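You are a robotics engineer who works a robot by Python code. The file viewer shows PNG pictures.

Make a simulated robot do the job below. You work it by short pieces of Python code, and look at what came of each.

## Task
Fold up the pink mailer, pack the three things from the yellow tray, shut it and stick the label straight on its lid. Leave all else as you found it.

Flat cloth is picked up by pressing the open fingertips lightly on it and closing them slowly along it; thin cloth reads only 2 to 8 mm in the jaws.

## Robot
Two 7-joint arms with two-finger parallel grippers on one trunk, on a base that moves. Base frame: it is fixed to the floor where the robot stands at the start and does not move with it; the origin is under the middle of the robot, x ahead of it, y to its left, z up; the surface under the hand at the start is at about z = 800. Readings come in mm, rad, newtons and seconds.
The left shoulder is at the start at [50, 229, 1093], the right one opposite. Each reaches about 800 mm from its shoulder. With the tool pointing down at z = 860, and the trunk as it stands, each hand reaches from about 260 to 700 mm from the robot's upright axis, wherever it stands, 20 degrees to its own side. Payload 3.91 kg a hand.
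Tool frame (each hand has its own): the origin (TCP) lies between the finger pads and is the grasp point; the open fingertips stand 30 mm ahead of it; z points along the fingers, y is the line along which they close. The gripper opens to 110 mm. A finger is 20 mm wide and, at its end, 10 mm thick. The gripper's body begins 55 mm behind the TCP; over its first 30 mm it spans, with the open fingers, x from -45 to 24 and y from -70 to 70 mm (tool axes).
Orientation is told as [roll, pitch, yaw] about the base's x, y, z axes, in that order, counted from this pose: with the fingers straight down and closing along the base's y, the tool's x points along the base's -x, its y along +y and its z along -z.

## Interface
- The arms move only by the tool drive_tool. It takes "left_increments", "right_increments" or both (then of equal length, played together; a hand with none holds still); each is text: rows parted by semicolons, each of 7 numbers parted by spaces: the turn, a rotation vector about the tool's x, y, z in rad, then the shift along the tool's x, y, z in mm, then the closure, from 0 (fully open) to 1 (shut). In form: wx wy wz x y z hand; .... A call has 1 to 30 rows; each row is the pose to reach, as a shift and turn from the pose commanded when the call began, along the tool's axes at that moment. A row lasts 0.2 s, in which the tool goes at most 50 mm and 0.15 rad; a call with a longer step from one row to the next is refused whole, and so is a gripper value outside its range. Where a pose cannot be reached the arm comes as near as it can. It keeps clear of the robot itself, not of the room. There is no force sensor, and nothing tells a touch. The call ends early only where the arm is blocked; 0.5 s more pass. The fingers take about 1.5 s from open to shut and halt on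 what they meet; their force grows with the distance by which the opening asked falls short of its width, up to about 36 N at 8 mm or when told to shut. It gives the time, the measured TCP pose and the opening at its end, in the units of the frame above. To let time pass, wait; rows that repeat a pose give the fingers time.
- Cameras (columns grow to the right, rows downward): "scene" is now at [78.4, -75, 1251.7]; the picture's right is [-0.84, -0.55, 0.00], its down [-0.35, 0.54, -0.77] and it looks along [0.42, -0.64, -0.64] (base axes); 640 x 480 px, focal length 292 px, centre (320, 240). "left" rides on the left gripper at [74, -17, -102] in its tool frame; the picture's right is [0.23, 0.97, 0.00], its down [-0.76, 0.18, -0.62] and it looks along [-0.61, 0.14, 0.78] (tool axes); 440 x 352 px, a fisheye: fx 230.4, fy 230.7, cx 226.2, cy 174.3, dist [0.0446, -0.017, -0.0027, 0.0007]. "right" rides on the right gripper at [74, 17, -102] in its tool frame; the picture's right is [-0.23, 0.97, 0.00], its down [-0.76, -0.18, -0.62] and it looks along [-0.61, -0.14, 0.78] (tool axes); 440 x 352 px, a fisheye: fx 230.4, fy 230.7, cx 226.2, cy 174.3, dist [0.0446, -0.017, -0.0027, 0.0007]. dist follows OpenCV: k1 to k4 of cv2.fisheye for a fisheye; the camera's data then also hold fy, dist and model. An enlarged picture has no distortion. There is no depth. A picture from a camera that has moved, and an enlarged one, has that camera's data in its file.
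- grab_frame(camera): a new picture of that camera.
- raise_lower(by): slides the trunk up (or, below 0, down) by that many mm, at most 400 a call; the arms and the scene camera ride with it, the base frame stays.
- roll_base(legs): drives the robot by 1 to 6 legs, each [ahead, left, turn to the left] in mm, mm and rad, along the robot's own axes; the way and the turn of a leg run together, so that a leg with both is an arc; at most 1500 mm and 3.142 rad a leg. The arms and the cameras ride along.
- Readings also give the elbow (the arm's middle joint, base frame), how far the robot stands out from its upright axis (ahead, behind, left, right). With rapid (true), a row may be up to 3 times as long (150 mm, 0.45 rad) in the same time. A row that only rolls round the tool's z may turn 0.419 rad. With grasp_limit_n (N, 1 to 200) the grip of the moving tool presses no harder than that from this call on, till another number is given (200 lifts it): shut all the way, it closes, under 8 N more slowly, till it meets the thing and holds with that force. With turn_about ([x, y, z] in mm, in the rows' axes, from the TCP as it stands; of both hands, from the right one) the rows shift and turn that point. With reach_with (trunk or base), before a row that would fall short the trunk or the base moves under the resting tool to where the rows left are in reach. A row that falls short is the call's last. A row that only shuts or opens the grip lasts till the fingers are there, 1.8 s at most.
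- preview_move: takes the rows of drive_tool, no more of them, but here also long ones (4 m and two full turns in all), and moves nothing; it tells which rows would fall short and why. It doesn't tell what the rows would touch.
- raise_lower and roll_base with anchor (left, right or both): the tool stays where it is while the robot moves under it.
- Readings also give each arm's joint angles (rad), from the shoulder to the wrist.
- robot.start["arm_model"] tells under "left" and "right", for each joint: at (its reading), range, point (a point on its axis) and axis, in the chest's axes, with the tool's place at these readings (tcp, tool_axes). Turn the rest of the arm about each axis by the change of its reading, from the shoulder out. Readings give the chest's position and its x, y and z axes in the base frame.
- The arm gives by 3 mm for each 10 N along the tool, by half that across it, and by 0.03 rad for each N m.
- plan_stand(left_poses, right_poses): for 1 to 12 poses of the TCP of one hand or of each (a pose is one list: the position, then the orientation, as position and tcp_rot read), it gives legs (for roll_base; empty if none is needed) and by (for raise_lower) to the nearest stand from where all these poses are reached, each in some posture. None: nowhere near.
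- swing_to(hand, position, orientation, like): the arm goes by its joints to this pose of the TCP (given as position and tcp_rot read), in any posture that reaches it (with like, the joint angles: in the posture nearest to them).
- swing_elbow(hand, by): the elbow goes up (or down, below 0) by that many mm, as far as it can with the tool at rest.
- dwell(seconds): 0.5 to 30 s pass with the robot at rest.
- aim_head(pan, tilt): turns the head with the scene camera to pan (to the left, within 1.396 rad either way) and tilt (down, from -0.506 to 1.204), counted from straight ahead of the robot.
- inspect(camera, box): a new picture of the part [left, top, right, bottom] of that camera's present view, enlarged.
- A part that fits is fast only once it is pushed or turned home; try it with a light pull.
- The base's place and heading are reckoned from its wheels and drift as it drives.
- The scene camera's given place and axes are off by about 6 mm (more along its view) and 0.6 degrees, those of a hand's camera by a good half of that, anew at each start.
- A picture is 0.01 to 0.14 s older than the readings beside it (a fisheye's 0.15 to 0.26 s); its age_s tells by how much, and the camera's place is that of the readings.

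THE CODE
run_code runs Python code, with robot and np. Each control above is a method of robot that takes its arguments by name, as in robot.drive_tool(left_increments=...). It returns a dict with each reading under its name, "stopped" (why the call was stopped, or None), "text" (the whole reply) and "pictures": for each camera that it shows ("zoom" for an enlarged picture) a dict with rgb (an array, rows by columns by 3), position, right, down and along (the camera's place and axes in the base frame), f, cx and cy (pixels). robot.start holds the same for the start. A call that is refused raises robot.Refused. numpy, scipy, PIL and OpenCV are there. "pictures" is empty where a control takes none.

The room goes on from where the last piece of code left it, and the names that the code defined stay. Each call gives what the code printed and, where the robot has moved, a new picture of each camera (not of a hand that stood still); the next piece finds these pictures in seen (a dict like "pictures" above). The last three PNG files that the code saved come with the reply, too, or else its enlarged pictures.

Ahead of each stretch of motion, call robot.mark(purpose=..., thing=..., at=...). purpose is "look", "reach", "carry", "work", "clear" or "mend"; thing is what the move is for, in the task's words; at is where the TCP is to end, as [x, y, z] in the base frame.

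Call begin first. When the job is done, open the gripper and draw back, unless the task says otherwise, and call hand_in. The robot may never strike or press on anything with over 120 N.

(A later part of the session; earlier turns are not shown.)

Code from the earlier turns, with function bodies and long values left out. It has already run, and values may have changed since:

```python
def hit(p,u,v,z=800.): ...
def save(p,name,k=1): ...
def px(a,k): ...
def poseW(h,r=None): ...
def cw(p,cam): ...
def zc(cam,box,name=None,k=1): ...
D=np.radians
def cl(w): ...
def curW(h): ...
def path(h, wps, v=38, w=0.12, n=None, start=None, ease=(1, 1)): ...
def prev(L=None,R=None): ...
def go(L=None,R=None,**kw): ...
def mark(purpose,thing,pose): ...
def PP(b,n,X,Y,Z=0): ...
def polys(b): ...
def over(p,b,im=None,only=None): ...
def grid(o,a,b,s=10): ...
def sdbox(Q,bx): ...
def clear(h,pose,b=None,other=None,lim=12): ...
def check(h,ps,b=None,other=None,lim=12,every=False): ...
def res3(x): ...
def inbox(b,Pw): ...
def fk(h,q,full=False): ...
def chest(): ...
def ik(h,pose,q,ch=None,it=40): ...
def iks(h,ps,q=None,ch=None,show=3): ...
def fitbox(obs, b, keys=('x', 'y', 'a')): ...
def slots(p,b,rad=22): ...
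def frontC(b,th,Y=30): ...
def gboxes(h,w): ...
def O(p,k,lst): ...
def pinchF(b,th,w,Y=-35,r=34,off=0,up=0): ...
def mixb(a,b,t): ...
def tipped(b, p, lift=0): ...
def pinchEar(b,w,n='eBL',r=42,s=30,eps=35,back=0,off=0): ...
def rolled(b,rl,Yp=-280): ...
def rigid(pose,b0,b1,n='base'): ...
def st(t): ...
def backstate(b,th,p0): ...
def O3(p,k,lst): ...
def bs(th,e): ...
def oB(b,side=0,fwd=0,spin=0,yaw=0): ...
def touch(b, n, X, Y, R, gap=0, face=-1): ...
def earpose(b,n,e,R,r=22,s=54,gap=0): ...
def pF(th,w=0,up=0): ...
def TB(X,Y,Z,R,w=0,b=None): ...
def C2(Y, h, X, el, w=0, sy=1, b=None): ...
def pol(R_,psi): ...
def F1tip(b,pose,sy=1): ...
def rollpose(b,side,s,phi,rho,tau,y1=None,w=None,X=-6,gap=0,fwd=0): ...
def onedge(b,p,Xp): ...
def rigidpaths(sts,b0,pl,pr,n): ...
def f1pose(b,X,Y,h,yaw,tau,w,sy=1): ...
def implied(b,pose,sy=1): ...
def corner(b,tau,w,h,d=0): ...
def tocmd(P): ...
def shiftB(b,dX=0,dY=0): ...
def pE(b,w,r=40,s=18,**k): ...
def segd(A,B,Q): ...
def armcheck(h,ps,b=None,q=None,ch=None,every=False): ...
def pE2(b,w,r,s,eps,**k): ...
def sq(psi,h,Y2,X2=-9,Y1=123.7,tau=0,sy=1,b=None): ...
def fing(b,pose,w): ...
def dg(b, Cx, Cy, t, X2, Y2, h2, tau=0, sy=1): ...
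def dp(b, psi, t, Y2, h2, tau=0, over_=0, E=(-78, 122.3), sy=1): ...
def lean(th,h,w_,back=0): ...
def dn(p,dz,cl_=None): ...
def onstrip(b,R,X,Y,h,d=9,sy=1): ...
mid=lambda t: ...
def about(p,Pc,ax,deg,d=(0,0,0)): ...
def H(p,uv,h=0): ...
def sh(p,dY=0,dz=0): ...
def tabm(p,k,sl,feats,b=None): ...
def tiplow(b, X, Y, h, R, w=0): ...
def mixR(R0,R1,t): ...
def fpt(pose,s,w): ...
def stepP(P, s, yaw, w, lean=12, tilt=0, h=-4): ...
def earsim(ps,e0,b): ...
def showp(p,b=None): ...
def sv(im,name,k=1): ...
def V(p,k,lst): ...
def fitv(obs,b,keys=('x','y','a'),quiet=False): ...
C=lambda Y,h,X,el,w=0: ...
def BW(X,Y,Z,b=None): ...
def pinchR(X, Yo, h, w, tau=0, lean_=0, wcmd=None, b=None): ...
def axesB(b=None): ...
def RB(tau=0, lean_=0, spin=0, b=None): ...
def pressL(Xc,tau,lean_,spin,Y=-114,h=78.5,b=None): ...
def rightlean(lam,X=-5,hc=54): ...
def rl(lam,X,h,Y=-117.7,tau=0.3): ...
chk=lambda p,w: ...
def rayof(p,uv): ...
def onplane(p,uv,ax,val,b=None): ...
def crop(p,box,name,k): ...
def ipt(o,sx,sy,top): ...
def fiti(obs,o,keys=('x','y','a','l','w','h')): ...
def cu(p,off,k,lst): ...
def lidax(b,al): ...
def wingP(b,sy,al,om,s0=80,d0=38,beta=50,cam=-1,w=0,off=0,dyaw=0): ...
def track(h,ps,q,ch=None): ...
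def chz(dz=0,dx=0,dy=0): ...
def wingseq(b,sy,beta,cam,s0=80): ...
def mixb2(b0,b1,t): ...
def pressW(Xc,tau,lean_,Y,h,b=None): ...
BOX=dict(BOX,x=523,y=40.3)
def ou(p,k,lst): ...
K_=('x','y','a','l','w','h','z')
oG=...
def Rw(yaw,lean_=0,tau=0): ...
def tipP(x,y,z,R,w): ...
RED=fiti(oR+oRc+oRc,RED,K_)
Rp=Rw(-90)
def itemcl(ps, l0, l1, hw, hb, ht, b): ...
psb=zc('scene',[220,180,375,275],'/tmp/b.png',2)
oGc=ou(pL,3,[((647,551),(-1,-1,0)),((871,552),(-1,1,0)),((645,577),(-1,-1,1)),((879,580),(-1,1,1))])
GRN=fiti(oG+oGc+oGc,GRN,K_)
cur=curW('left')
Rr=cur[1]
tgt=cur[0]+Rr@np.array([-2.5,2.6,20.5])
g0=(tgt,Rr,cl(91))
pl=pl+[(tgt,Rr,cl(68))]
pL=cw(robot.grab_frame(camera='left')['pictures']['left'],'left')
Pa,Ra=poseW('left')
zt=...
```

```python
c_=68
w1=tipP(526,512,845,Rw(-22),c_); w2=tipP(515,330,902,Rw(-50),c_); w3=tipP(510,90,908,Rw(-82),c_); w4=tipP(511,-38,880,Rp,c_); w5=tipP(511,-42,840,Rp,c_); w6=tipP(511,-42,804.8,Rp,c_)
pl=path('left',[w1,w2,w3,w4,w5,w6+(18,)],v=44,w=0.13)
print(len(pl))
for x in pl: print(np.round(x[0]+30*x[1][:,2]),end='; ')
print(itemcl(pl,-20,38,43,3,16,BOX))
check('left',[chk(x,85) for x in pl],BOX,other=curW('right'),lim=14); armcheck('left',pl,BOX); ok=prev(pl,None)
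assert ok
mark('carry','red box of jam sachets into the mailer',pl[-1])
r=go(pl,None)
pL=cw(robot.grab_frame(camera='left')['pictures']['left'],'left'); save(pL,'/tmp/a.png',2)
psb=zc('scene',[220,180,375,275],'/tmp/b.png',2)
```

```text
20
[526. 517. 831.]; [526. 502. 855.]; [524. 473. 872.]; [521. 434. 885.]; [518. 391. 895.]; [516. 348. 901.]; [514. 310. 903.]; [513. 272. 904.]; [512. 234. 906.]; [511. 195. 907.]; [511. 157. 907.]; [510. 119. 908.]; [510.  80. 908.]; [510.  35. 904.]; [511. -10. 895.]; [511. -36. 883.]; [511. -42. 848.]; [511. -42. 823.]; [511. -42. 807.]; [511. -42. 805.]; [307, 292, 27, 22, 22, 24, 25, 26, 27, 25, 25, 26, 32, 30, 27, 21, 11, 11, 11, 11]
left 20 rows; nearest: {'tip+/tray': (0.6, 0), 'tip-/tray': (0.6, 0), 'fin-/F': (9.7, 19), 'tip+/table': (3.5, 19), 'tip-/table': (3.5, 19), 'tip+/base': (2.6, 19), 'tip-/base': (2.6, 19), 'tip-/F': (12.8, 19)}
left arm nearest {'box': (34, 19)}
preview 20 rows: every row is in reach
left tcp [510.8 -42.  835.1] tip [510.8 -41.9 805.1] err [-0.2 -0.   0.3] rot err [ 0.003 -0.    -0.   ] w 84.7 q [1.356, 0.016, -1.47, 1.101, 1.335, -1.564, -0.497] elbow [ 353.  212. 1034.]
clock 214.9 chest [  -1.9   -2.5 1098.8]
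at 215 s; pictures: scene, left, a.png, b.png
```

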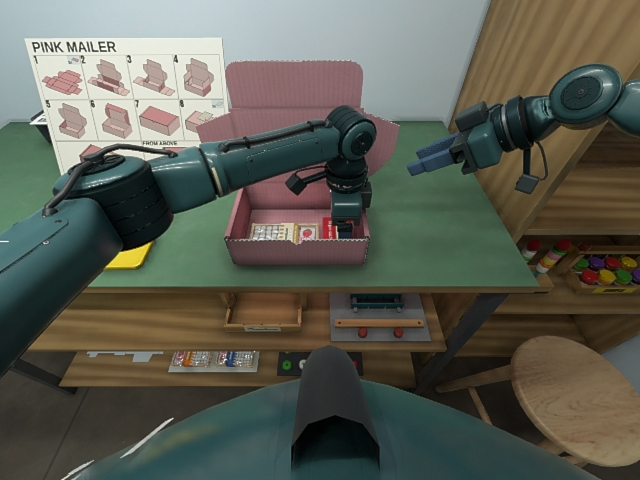

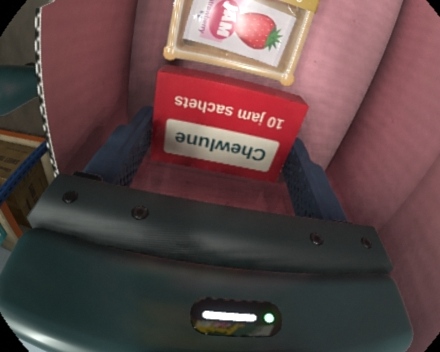

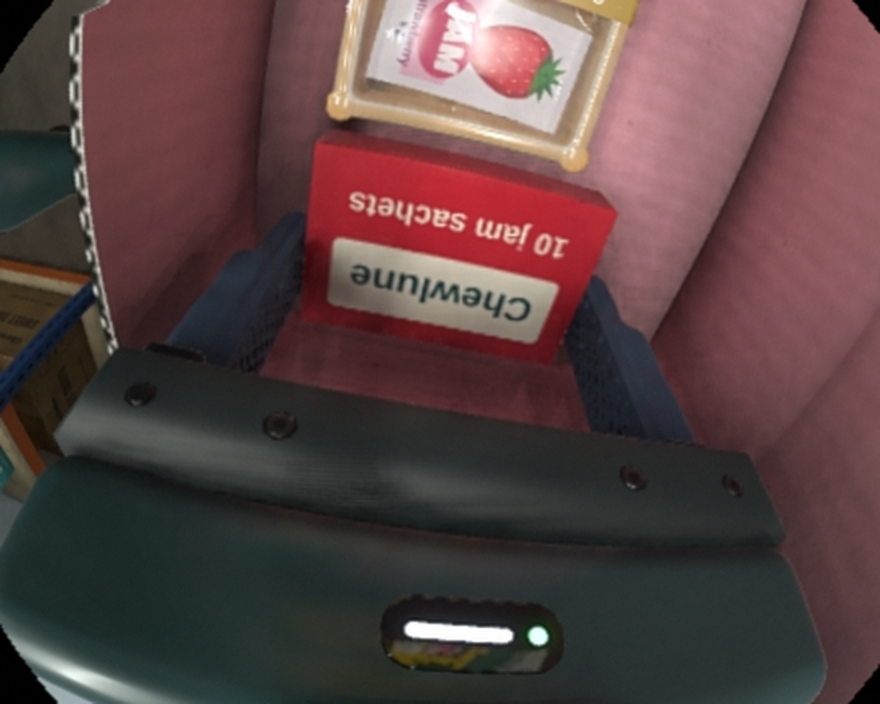

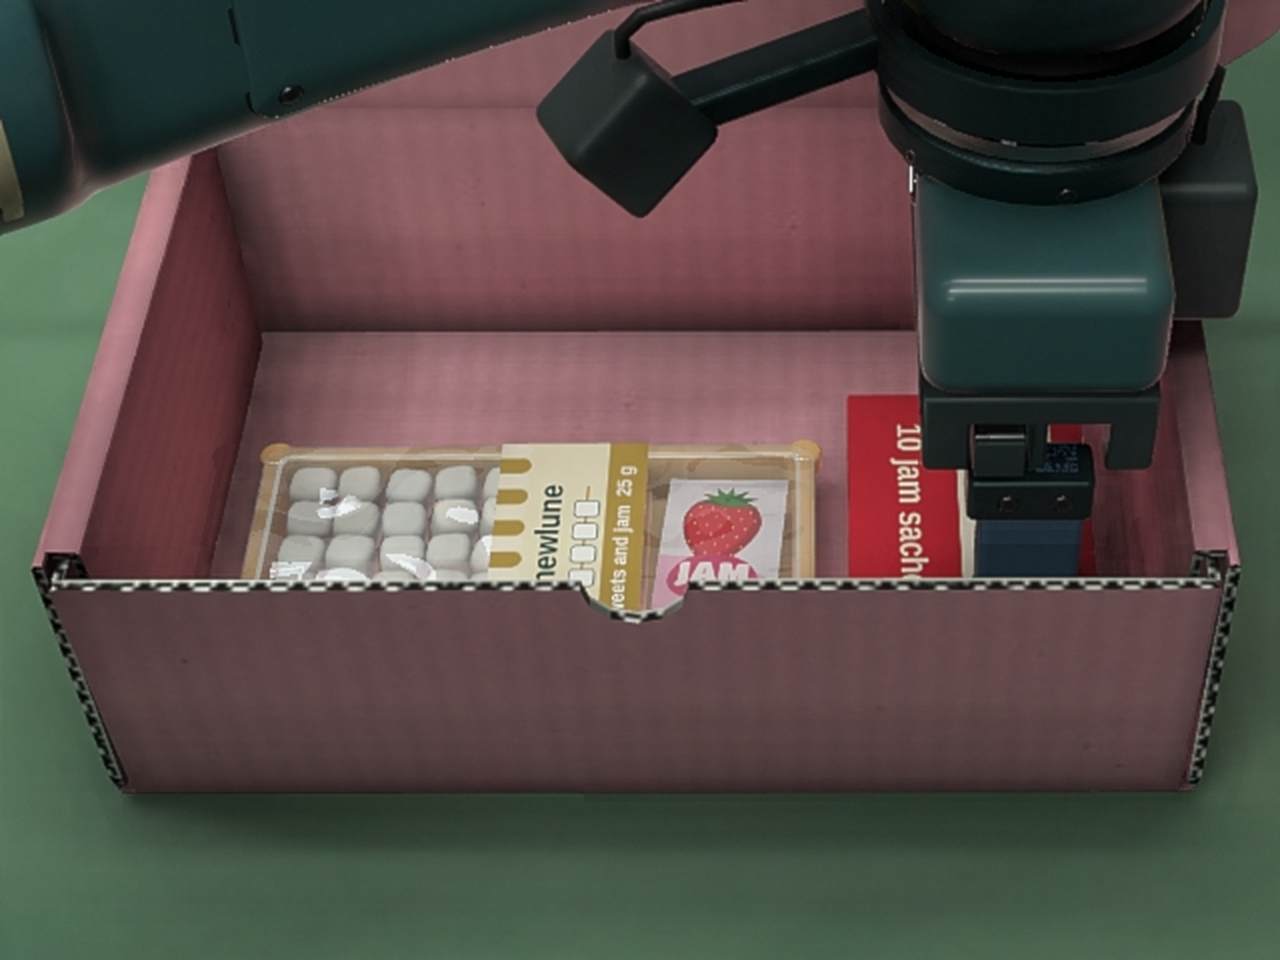

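```python
cur=curW('left'); o1=(cur[0],cur[1],cl(94))
LN=21
Rg=Rw(GRN['a'],LN); gx,gy=GRN['x']+1,GRN['y']-1.5
w1=tipP(511,-40,850,Rp,94); w2=tipP(510,0,900,Rw(-86),92); w3=tipP(525,260,908,Rw(-50,8),84); w4=tipP(gx-18,gy-30,865,Rw(-12,19),80); w5=tipP(gx-3,gy,832,Rg,79)
pl=[o1]+path('left',[w1,w2,w3,w4,w5],start=o1,v=45,w=0.135)
print(len(pl))
for x in pl: print(np.round(x[0]+30*x[1][:,2]),end='; ')
check('left',pl,BOX,other=curW('right'),lim=12); armcheck('left',pl,BOX); ok=prev(pl+[tipP(gx,gy,811.5,Rg,79)],None)
```

```text
18
[511. -42. 805.]; [511. -42. 827.]; [511. -34. 867.]; [510.  -3. 899.]; [511.  30. 902.]; [512.  69. 904.]; [514. 111. 906.]; [517. 156. 907.]; [520. 201. 908.]; [524. 244. 908.]; [529. 286. 908.]; [537. 329. 905.]; [548. 372. 899.]; [561. 414. 892.]; [574. 454. 882.]; [588. 490. 870.]; [601. 519. 849.]; [608. 532. 832.]; left 18 rows; nearest: {'tip+/table': (3.5, 0), 'tip-/table': (3.5, 0), 'tip+/base': (2.6, 0), 'tip-/base': (2.6, 0), 'tip-/F': (8.4, 0), 'fin-/F': (5.4, 0), 'tip+/tray': (0.9, 17), 'tip-/tray': (0.1, 17)}
left arm nearest {'box': (34, 2)}
preview 19 rows: every row is in reach
at 215 s; pictures: scene
```

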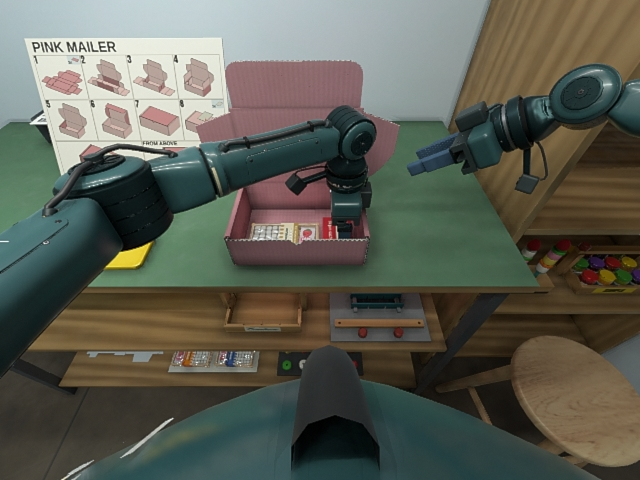

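```python
mark('reach','green box of little forks',tipP(gx,gy,811.5,Rg,79))
r=go(pl,None)
pL=cw(robot.grab_frame(camera='left')['pictures']['left'],'left'); save(pL,'/tmp/a.png',3)
psb=zc('scene',[220,180,375,275],'/tmp/b.png',2)
```

```text
left tcp [596.5 536.9 860.9] tip [607.2 535.4 832.9] err [-0.6  3.4  0.9] rot err [-0.001  0.001 -0.001] w 80.2 q [1.253, 0.934, -1.124, 0.766, 1.44, -1.218, -0.37] elbow [ 242.  465. 1044.]
clock 219.7 chest [  -1.5   -2.6 1099.3]
at 220 s; pictures: scene, left, a.png, b.png
```

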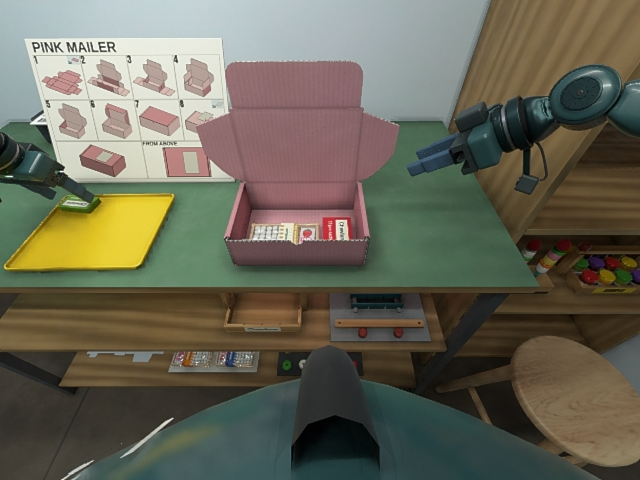

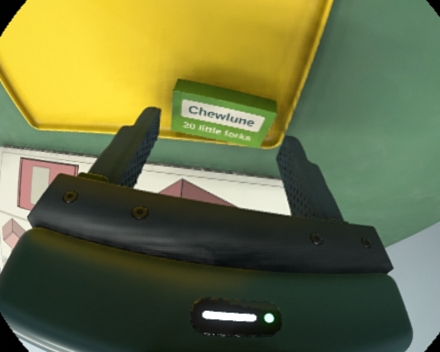

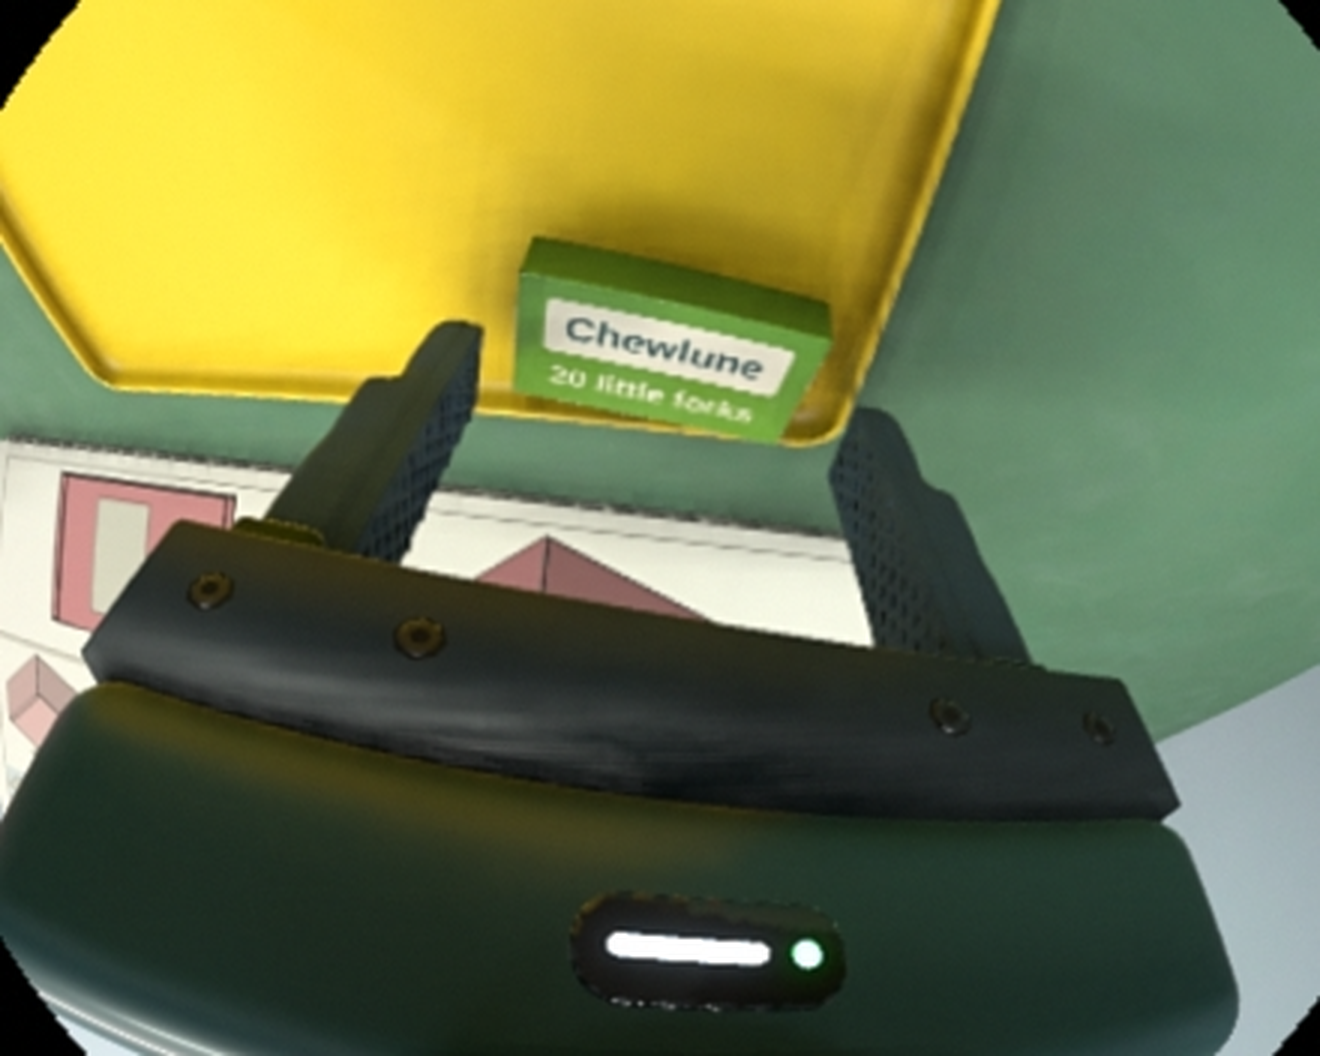

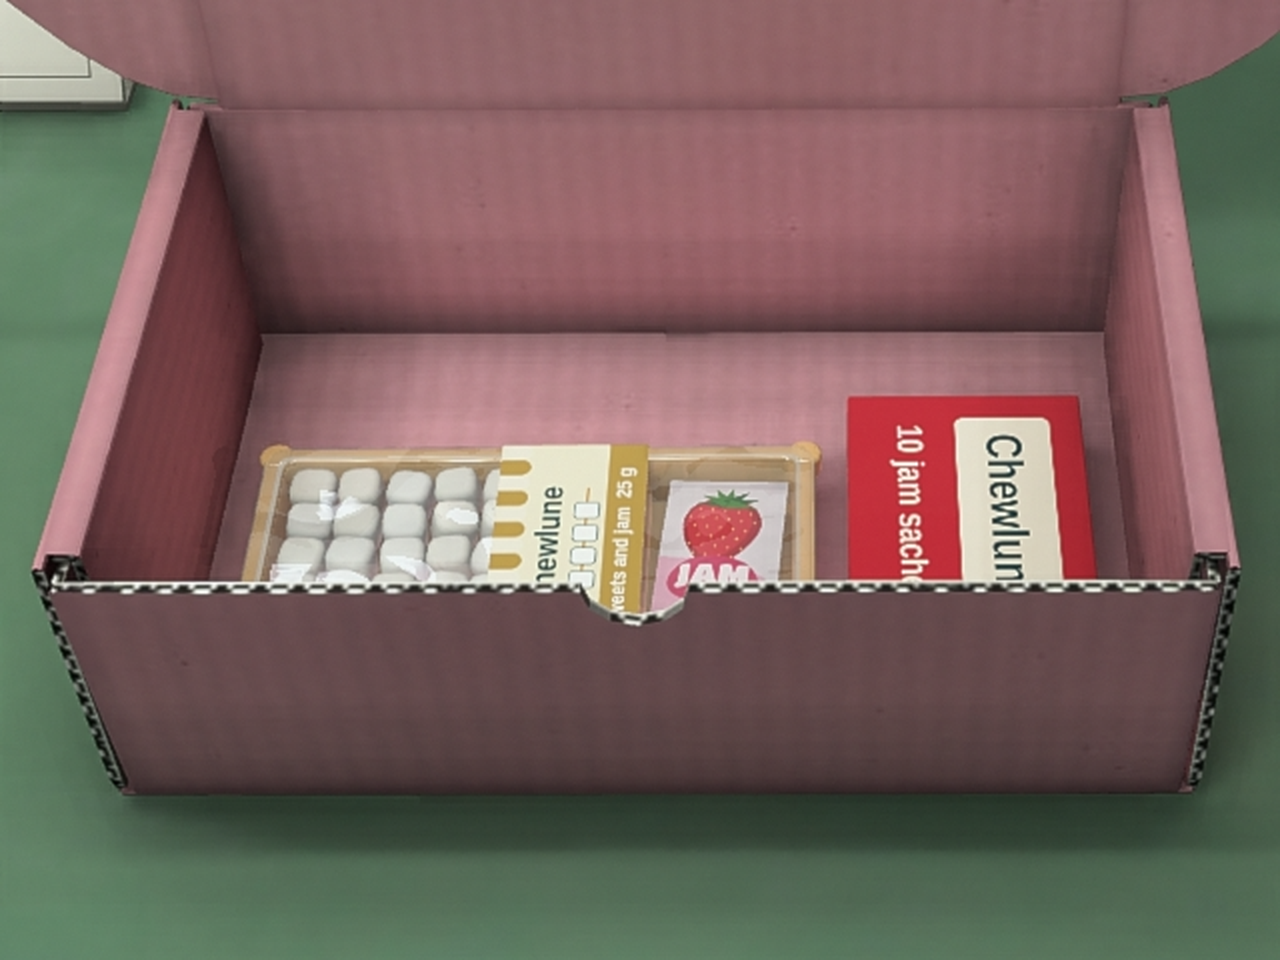

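```python
oGd=ou(pL,3,[((535,236),(-1,-1,0)),((829,304),(-1,1,0)),((520,272),(-1,-1,1)),((832,339),(-1,1,1)),((513,387),(1,-1,1)),((778,444),(1,1,1))])
G2=fiti(oGd,dict(GRN,z=806),('x','y','a','l','w','h'))
GRN=fiti(oG+oGc+oGd+oGd,GRN,K_)
for uv in [(858,372),(875,330),(838,425),(870,372)]: print('rim',np.round(hit(pL,*px(uv,3),811),1))
```

```text
{'x': 611.6, 'y': 534.1, 'a': -8.1, 'l': 38.7, 'w': 69.7, 'h': 12.9, 'z': 806} rms 0.29
{'x': 610.5, 'y': 534.0, 'a': -8.0, 'l': 39.4, 'w': 69.1, 'h': 12.9, 'z': 805.5} rms 0.99
rim [613.5 582.3 811. ]
rim [598.9 582.4 811. ]
rim [634.7 582.7 811. ]
rim [612.9 585.3 811. ]
at 220 s; pictures: none, as the robot has not moved
```

```python
Rg=Rw(-8,LN)
d1=tipP(610,530,822,Rg,80); d2=tipP(611.3,530.3,812.3,Rg,80)
pl=path('left',[d1,d2],n=3,ease=(0,1))+[(d2[0],d2[1],cl(54))]
r=go(pl,None,grasp_limit_n=12)
pL=cw(robot.grab_frame(camera='left')['pictures']['left'],'left'); save(pL,'/tmp/a.png',3)
```

```text
left tcp [601.4 531.4 842.7] tip [612.3 530.  814.8] err [ 0.8 -0.4  2.4] rot err [ 0.005 -0.006 -0.003] w 68.4 q [1.222, 0.904, -1.119, 0.738, 1.431, -1.178, -0.382] elbow [ 246.  459. 1036.]
clock 222.3 chest [  -1.5   -2.4 1098.2]
at 222 s; pictures: scene, left, a.png
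```

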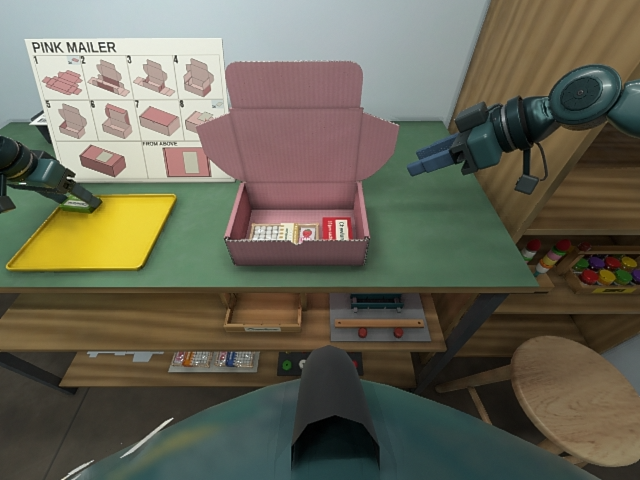

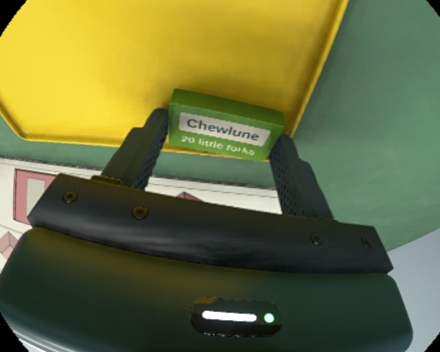

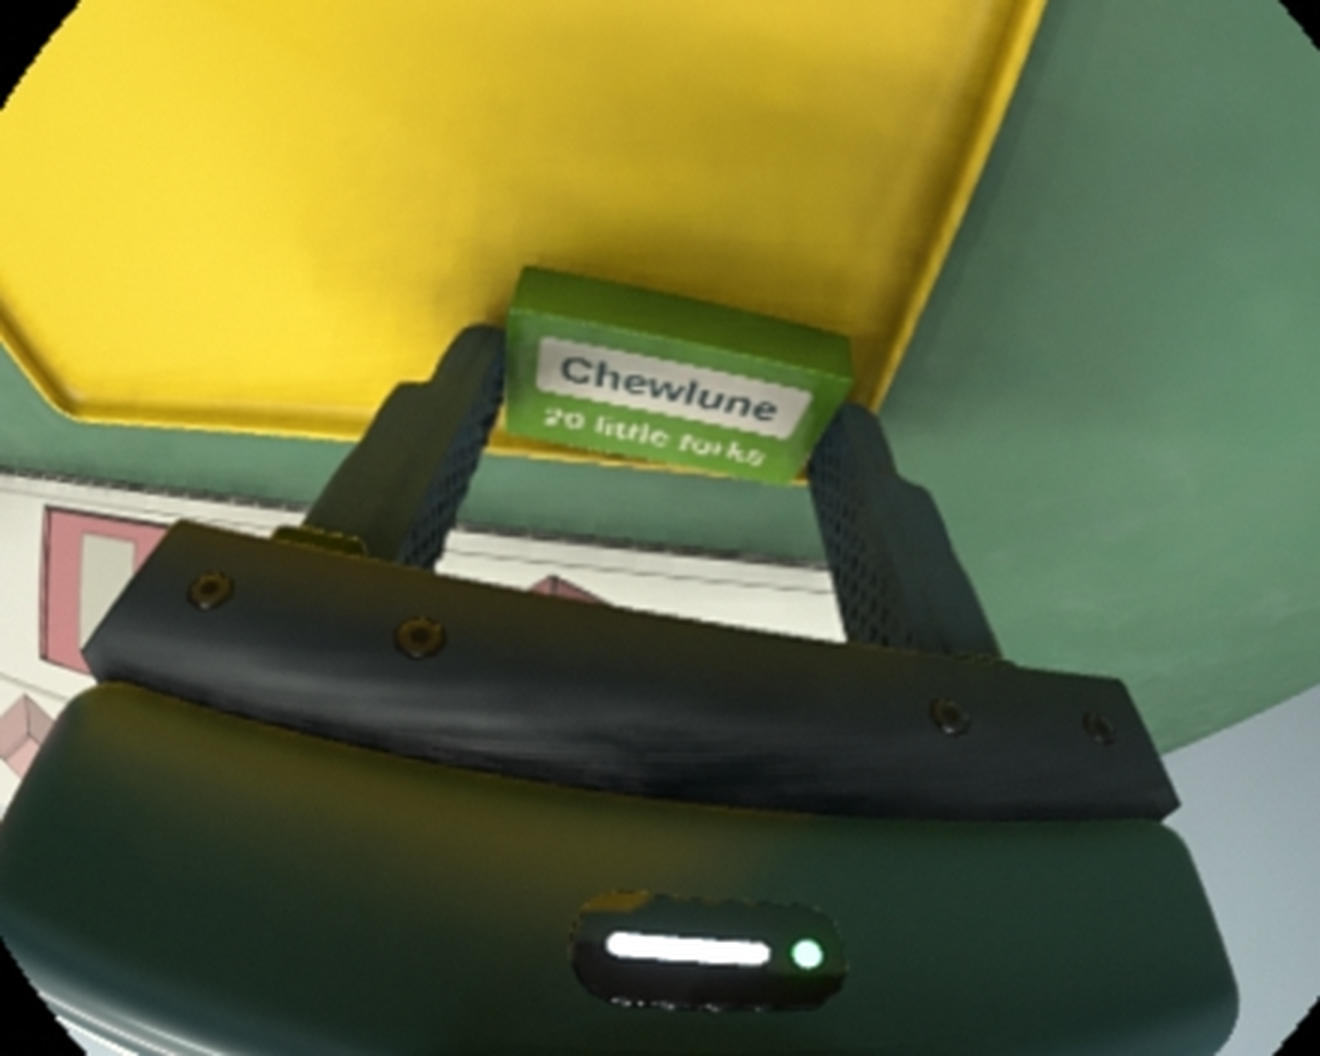

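```python
c_=54; Rq=Rw(0,LN)
w1=tipP(606,522,850,Rw(-8,LN),c_); w2=tipP(560,340,903,Rw(-5,LN),c_); w3=tipP(552,150,908,Rw(-1,LN),c_); w4=tipP(564,88,875,Rq,c_); w5=tipP(569,85,840,Rq,c_); w6=tipP(569,85,811,Rq,c_)
pl=path('left',[w1,w2,w3,w4,w5,w6+(16,)],v=44,w=0.13)
print(len(pl))
for x in pl: print(np.round(x[0]+30*x[1][:,2]),end='; ')
check('left',[chk(x,69) for x in pl],BOX,other=curW('right'),lim=14); armcheck('left',pl,BOX); ok=prev(pl,None)
```

```text
16
[609. 527. 835.]; [602. 512. 860.]; [591. 482. 876.]; [579. 441. 889.]; [568. 394. 898.]; [561. 350. 902.]; [558. 310. 904.]; [555. 268. 906.]; [554. 227. 907.]; [552. 186. 908.]; [552. 147. 908.]; [558. 104. 893.]; [566.  86. 862.]; [569.  85. 830.]; [569.  85. 814.]; [569.  85. 811.]; left 16 rows; nearest: {'tip+/tray': (2.9, 0), 'tip-/tray': (1.8, 0), 'tip+/tL': (13.2, 11), 'tip+/rL': (13.2, 11), 'tip+/table': (6.1, 15), 'tip-/table': (6.1, 15), 'tip+/base': (5.4, 15), 'tip-/base': (5.4, 15), 'rail/tL': (7.8, 15), 'rail/rL': (7.8, 15), 'rail/sL': (13.3, 15)}
left arm nearest {'box': (55, 15)}
preview 16 rows: every row is in reach
at 222 s; pictures: scene
```

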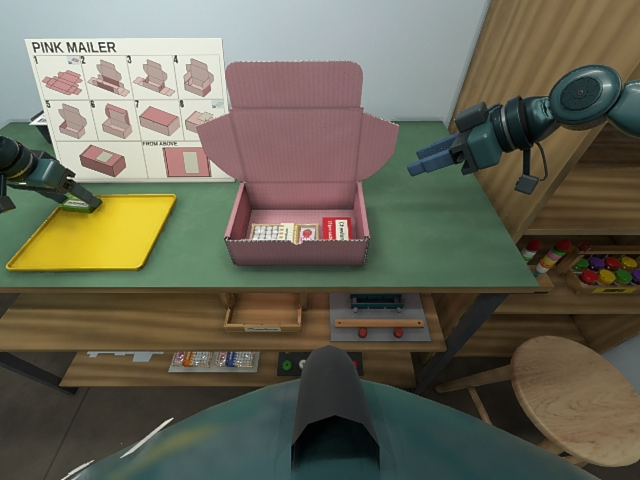

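```python
w3=tipP(552,142,908,Rw(-1,LN),c_); w4=tipP(564,80,875,Rq,c_); w5=tipP(569,77,840,Rq,c_); w6=tipP(569,77,811,Rq,c_)
pl=path('left',[w1,w2,w3,w4,w5,w6+(16,)],v=44,w=0.13)
mark('carry','green box of little forks into the mailer',pl[-1])
r=go(pl,None)
pL=cw(robot.grab_frame(camera='left')['pictures']['left'],'left'); sv(over(pL,BOX),'/tmp/a.png',2)
```

```text
left tcp [558.7  77.5 840.8] tip [569.5  77.6 812.8] err [0.5 0.5 1.8] rot err [ 0.005 -0.    -0.   ] w 68.4 q [1.271, 0.403, -1.405, 1.497, 0.969, -1.421, 1.084] elbow [ 331.  329. 1014.]
clock 225.7 chest [  -1.2   -3.1 1099.3]
at 226 s; pictures: scene, left, a.png
```

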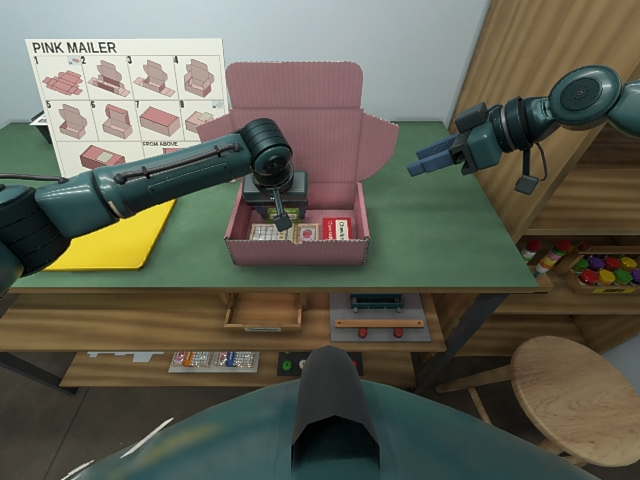

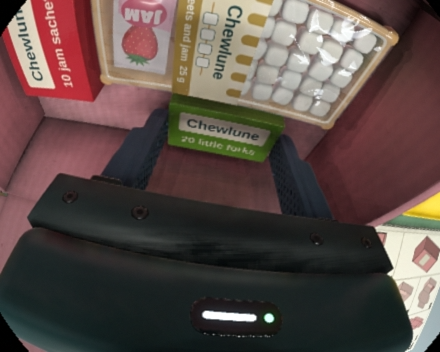

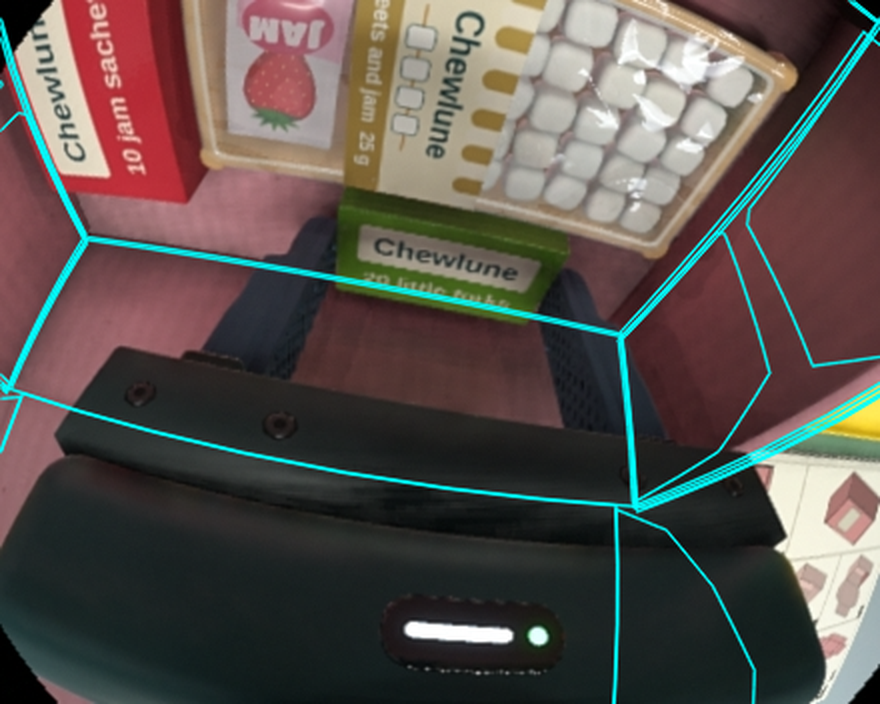

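```python
S0,D0,BE=80,38,50
def WP(sy,al,om,t=0,w=0,b=None,dyaw=0):
    return wingP(b or BOX,sy,al,om,S0+t*np.cos(D(BE)),D0+t*np.sin(D(BE)),BE,-1,w,dyaw=dyaw)
def bl(al,om,f=0,b=None,omR=None): return dict(b or BOX,lid=90-al,wL=om,wR=om if omR is None else omR,flap=f)
# model consistency
bb=bl(47,97,110); pg=polys(bb)
print({k:np.round([inbox(BOX,x) for x in pg[k]],0).tolist() for k in('lid','flap','wL')})
fing(BOX,WP(1,47,97),3)
qL=np.array(r['left_joint angles']); qR=np.array(r['right_joint angles'])
for al,om in [(90,0),(90,50),(90,97),(70,97),(55,97),(47,97)]:
    for h,sy in(('left',1),('right',-1)):
        c=clear(h,WP(sy,al,om,w=3),bl(al,om,110 if al==47 else 0),WP(-sy,al,om,w=3),25)
        c={k:v for k,v in c.items() if not (k.startswith(('tip','fin')) and k.endswith(('wL','wR')))}
        print(al,om,h,sorted(c.items(),key=lambda kv:kv[1])[:5])
```

```text
{'lid': [[76.0, -110.0, 73.0], [76.0, 110.0, 73.0], [-25.0, 110.0, 182.0], [-25.0, -110.0, 182.0]], 'flap': [[-24.0, -105.0, 182.0], [-24.0, 105.0, 182.0], [-47.0, 105.0, 138.0], [-52.0, 98.0, 127.0], [-55.0, 84.0, 122.0], [-55.0, -84.0, 122.0], [-52.0, -98.0, 127.0], [-47.0, -105.0, 138.0]], 'wL': [[76.0, 110.0, 75.0], [55.0, 107.0, 65.0], [25.0, 104.0, 67.0], [-16.0, 102.0, 78.0], [-52.0, 102.0, 116.0], [-20.0, 110.0, 177.0]]}
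F1 [array([ -5.7, 106.5,  96.7]), array([ -6.8, 108. , 116.6]), array([-35.6, 103.7,  95.3]), array([-36.7, 105.2, 115.2])]
F2 [array([ -5.5, 103.5,  97. ]), array([ -6.6, 105.1, 116.9]), array([-35.3, 100.7,  95.5]), array([-36.4, 102.3, 115.4])]
90 0 left []
90 0 right []
90 50 left []
90 50 right []
90 97 left []
90 97 right []
70 97 left []
70 97 right []
55 97 left []
55 97 right []
47 97 left [('cam/table', 3.1), ('fin-/flap', 5.5), ('rail/F', 8.0), ('rail/eFL', 9.7), ('fin+/flap', 13.6)]
47 97 right [('cam/table', 3.2), ('fin+/flap', 5.5), ('rail/F', 8.0), ('rail/eFR', 9.7), ('fin-/flap', 13.6)]
at 226 s; pictures: none, as the robot has not moved
```

```python
S0,D0,BE=75,38,45
for al,om in [(47,97)]:
    for h,sy in(('left',1),('right',-1)):
        c=clear(h,WP(sy,al,om,w=3),bl(al,om,110),WP(-sy,al,om,w=3),25)
        c={k:v for k,v in c.items() if not (k.startswith(('tip','fin')) and k.endswith(('wL','wR')))}
        print(al,om,h,sorted(c.items(),key=lambda kv:kv[1])[:5])
cur=curW('left'); o1=(cur[0],cur[1],cl(78))
l1=tipP(562,80,850,Rq,78); l2=tipP(545,125,910,Rw(-15,14,-8),66)
l3=wingP(BOX,1,90,22,s0=92,d0=92,beta=45,w=42); l4=WP(1,90,0,t=50,w=40); l5=WP(1,90,0,t=0,w=36)
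pl=[o1]+path('left',[l1,l2,l3,l4,l5+(18,)],start=o1,v=42,w=0.135)
r4=WP(-1,90,0,t=50,w=40); r5=WP(-1,90,0,t=0,w=36)
prr=path('right',[r4,r5+(18,)],v=25,w=0.12)
print(len(pl),len(prr))
pr=[curW('right')]*(len(pl)-len(prr))+prr
for x in pl: print(np.round(inbox(BOX,x[0]+30*x[1][:,2])),end='; ')
print()
for x in prr: print(np.round(inbox(BOX,x[0]+30*x[1][:,2])),end='; ')
check('left',pl,BOX,lim=14); armcheck('left',pl,BOX); check('right',prr,BOX,lim=14); armcheck('right',prr,BOX); ok=prev(pl,pr)
```

```text
47 97 left [('fin-/flap', 4.6), ('rail/F', 9.8), ('cam/table', 10.9), ('rail/eFL', 11.2), ('fin+/flap', 13.1)]
47 97 right [('fin+/flap', 4.6), ('rail/F', 9.8), ('cam/table', 10.9), ('rail/eFR', 11.2), ('fin-/flap', 13.1)]
20 9
[46. 37.  8.]; [42. 38. 29.]; [35. 43. 61.]; [28. 62. 87.]; [ 22.  82. 105.]; [ 23.  99. 116.]; [ 25. 117. 125.]; [ 27. 136. 133.]; [ 29. 153. 139.]; [ 31. 169. 145.]; [ 34. 182. 151.]; [ 37. 192. 157.]; [ 40. 196. 163.]; [ 46. 195. 170.]; [ 61. 191. 178.]; [ 75. 186. 183.]; [ 76. 180. 183.]; [ 76. 170. 174.]; [ 76. 156. 159.]; [ 76. 148. 149.]; 
[  34. -201.  158.]; [  51. -199.  171.]; [  64. -195.  179.]; [  73. -191.  183.]; [  76. -186.  184.]; [  76. -180.  183.]; [  76. -169.  173.]; [  76. -156.  158.]; [  76. -148.  149.]; left 20 rows; nearest: {'tip+/table': (6.1, 0), 'tip-/table': (6.1, 0), 'tip+/base': (5.4, 0), 'tip-/base': (5.4, 0), 'tip+/tL': (9.6, 3), 'tip+/rL': (9.6, 3), 'tip+/wL': (13.2, 14)}
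left arm nearest {'box': (53, 4)}
right 9 rows; nearest: {'wrist/shelf': (8.5, 1)}
right arm nearest {'shelf': (-11, 3)}
preview 20 rows: every row is in reach
at 226 s; pictures: scene
```

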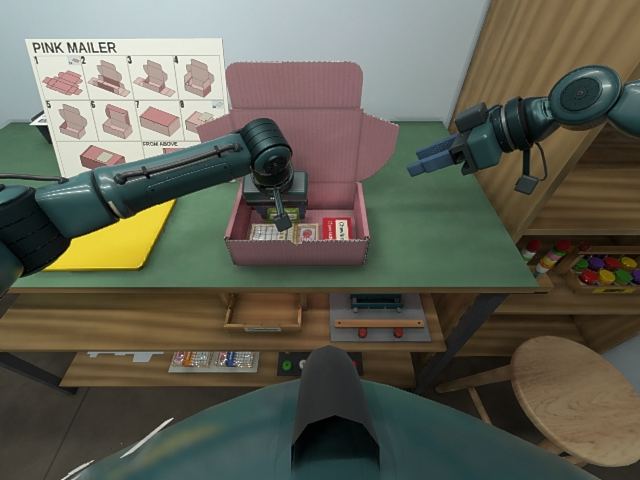

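```python
r3=wingP(BOX,-1,90,3,s0=92,d0=84,beta=45,w=44,dyaw=28); r4=WP(-1,90,0,t=30,w=44,dyaw=20); r5=WP(-1,90,0,t=0,w=36)
prr=path('right',[r3,r4,r5+(18,)],v=25,w=0.11)
for x in prr: print(np.round(inbox(BOX,x[0]+30*x[1][:,2])),end='; ')
check('right',prr,BOX,lim=25); armcheck('right',prr,BOX,every=True)
qs,we,mm=track('right',prr,qR)
for p_,q in list(zip(prr,qs))[::2]+[(prr[-1],qs[-1])]: print(np.round(ik('right',p_,q)[3][[3,5]]).tolist())
pS=zc('scene',[420,40,640,300],'/tmp/a.png',2)
```

```text
[  39. -201.  154.]; [  61. -198.  162.]; [  72. -193.  166.]; [  75. -180.  169.]; [  76. -168.  170.]; [  77. -161.  168.]; [  77. -154.  162.]; [  77. -150.  154.]; [  76. -148.  149.]; right 9 rows; nearest: {'wrist/shelf': (13.4, 0), 'tip+/wR': (18.3, 6), 'tip-/wR': (16.8, 6), 'fin+/wR': (18.7, 8), 'fin-/wR': (16.8, 6)}
0 [ 235. -477. 1138.] [ 479. -304. 1102.] {'shelf': 18}
1 [ 253. -462. 1145.] [ 502. -296. 1116.] {'shelf': 14}
2 [ 265. -449. 1150.] [ 517. -287. 1125.] {'shelf': 14}
3 [ 277. -438. 1145.] [ 533. -281. 1128.] {'shelf': 13}
4 [ 288. -426. 1140.] [ 548. -275. 1129.] {'shelf': 13}
5 [ 298. -414. 1134.] [ 563. -271. 1127.] {'shelf': 12}
6 [ 308. -401. 1127.] [ 578. -268. 1121.] {'shelf': 14}
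7 [ 318. -387. 1120.] [ 592. -265. 1113.] {'shelf': 16}
8 [ 322. -380. 1116.] [ 599. -264. 1108.] {'shelf': 18}
right arm nearest {'shelf': (12, 5)}
[[235.0, -477.0, 1138.0], [479.0, -304.0, 1102.0]]
[[265.0, -449.0, 1150.0], [517.0, -287.0, 1125.0]]
[[288.0, -426.0, 1140.0], [548.0, -275.0, 1129.0]]
[[308.0, -401.0, 1127.0], [578.0, -268.0, 1121.0]]
[[322.0, -380.0, 1116.0], [599.0, -264.0, 1108.0]]
[[322.0, -380.0, 1116.0], [599.0, -264.0, 1108.0]]
at 226 s; pictures: a.png
```

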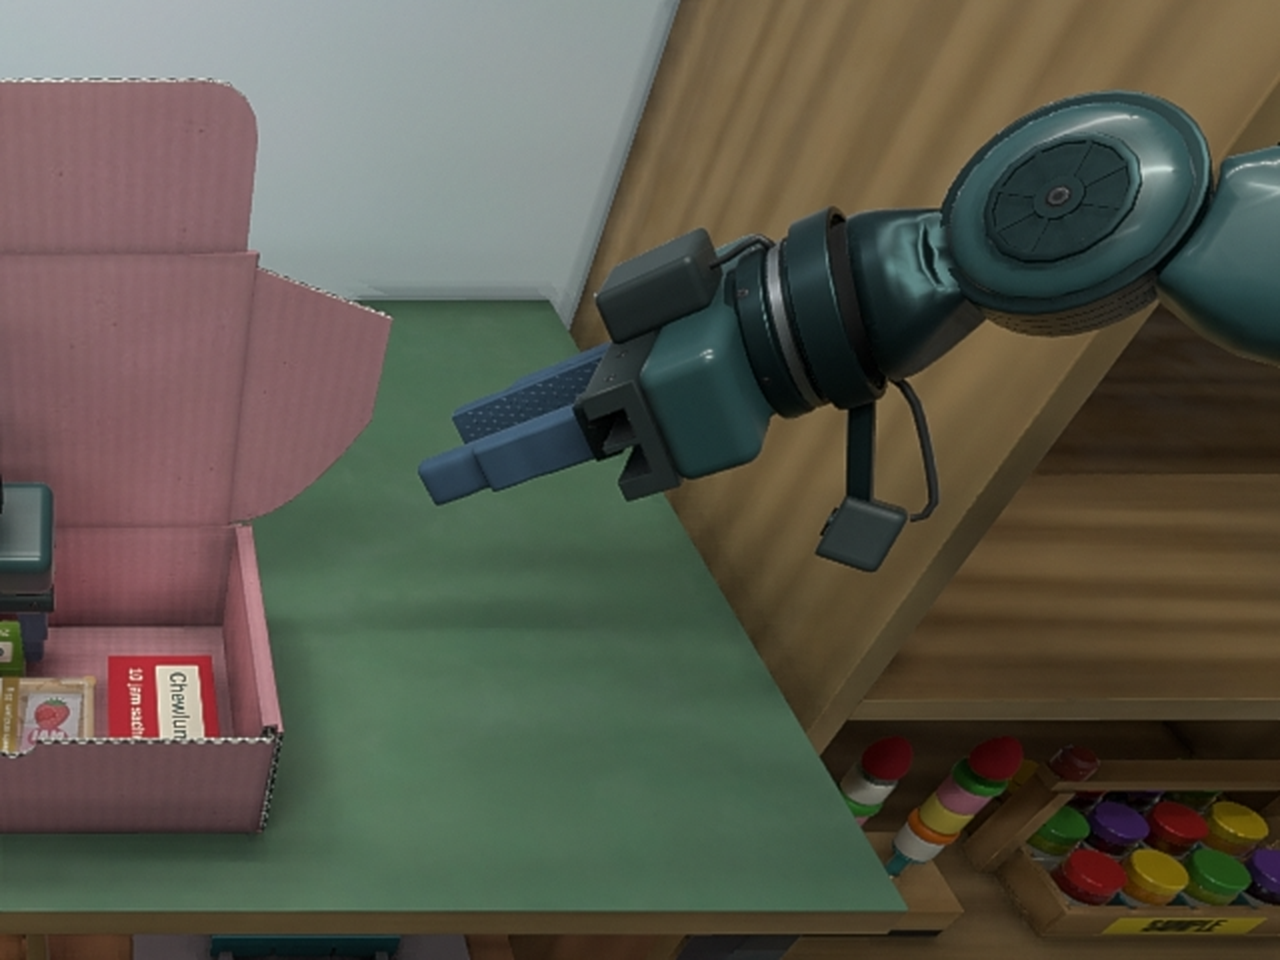

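```python
pr=[curW('right')]*(len(pl)-len(prr))+prr
assert prev(pl,pr)
mark('reach','pink mailer: lid wings',pl[-1])
r=go(pl,pr)
ps=zc('scene',[160,40,440,280]); sv(over(ps,BOX),'/tmp/b.png',2)
pL=cw(robot.grab_frame(camera='left')['pictures']['left'],'left'); sv(over(pL,BOX),'/tmp/a.png',2)
pR=cw(robot.grab_frame(camera='right')['pictures']['right'],'right'); sv(over(pR,BOX),'/tmp/c.png',2)
```

```text
preview 20 rows: every row is in reach
left tcp [599.5 210.  973.3] tip [599.4 188.7 952.1] err [0.5 0.  0.1] rot err [-0.001  0.003 -0.   ] w 35.9 q [1.34, 0.599, -0.984, 0.922, 1.899, -1.588, -1.253] elbow [ 309.  388. 1048.]
right tcp [ 598.7 -130.7  975. ] tip [ 598.8 -109.4  953.8] err [-0.3 -1.3  1.8] rot err [ 0.002 -0.    -0.002] w 36.3 q [1.649, 0.567, -1.684, 1.031, 2.405, -1.23, -1.255] elbow [ 322. -381. 1114.]
clock 231.6 chest [  -0.2   -0.9 1096.8]
at 232 s; pictures: scene, right, left, b.png, a.png, c.png
```

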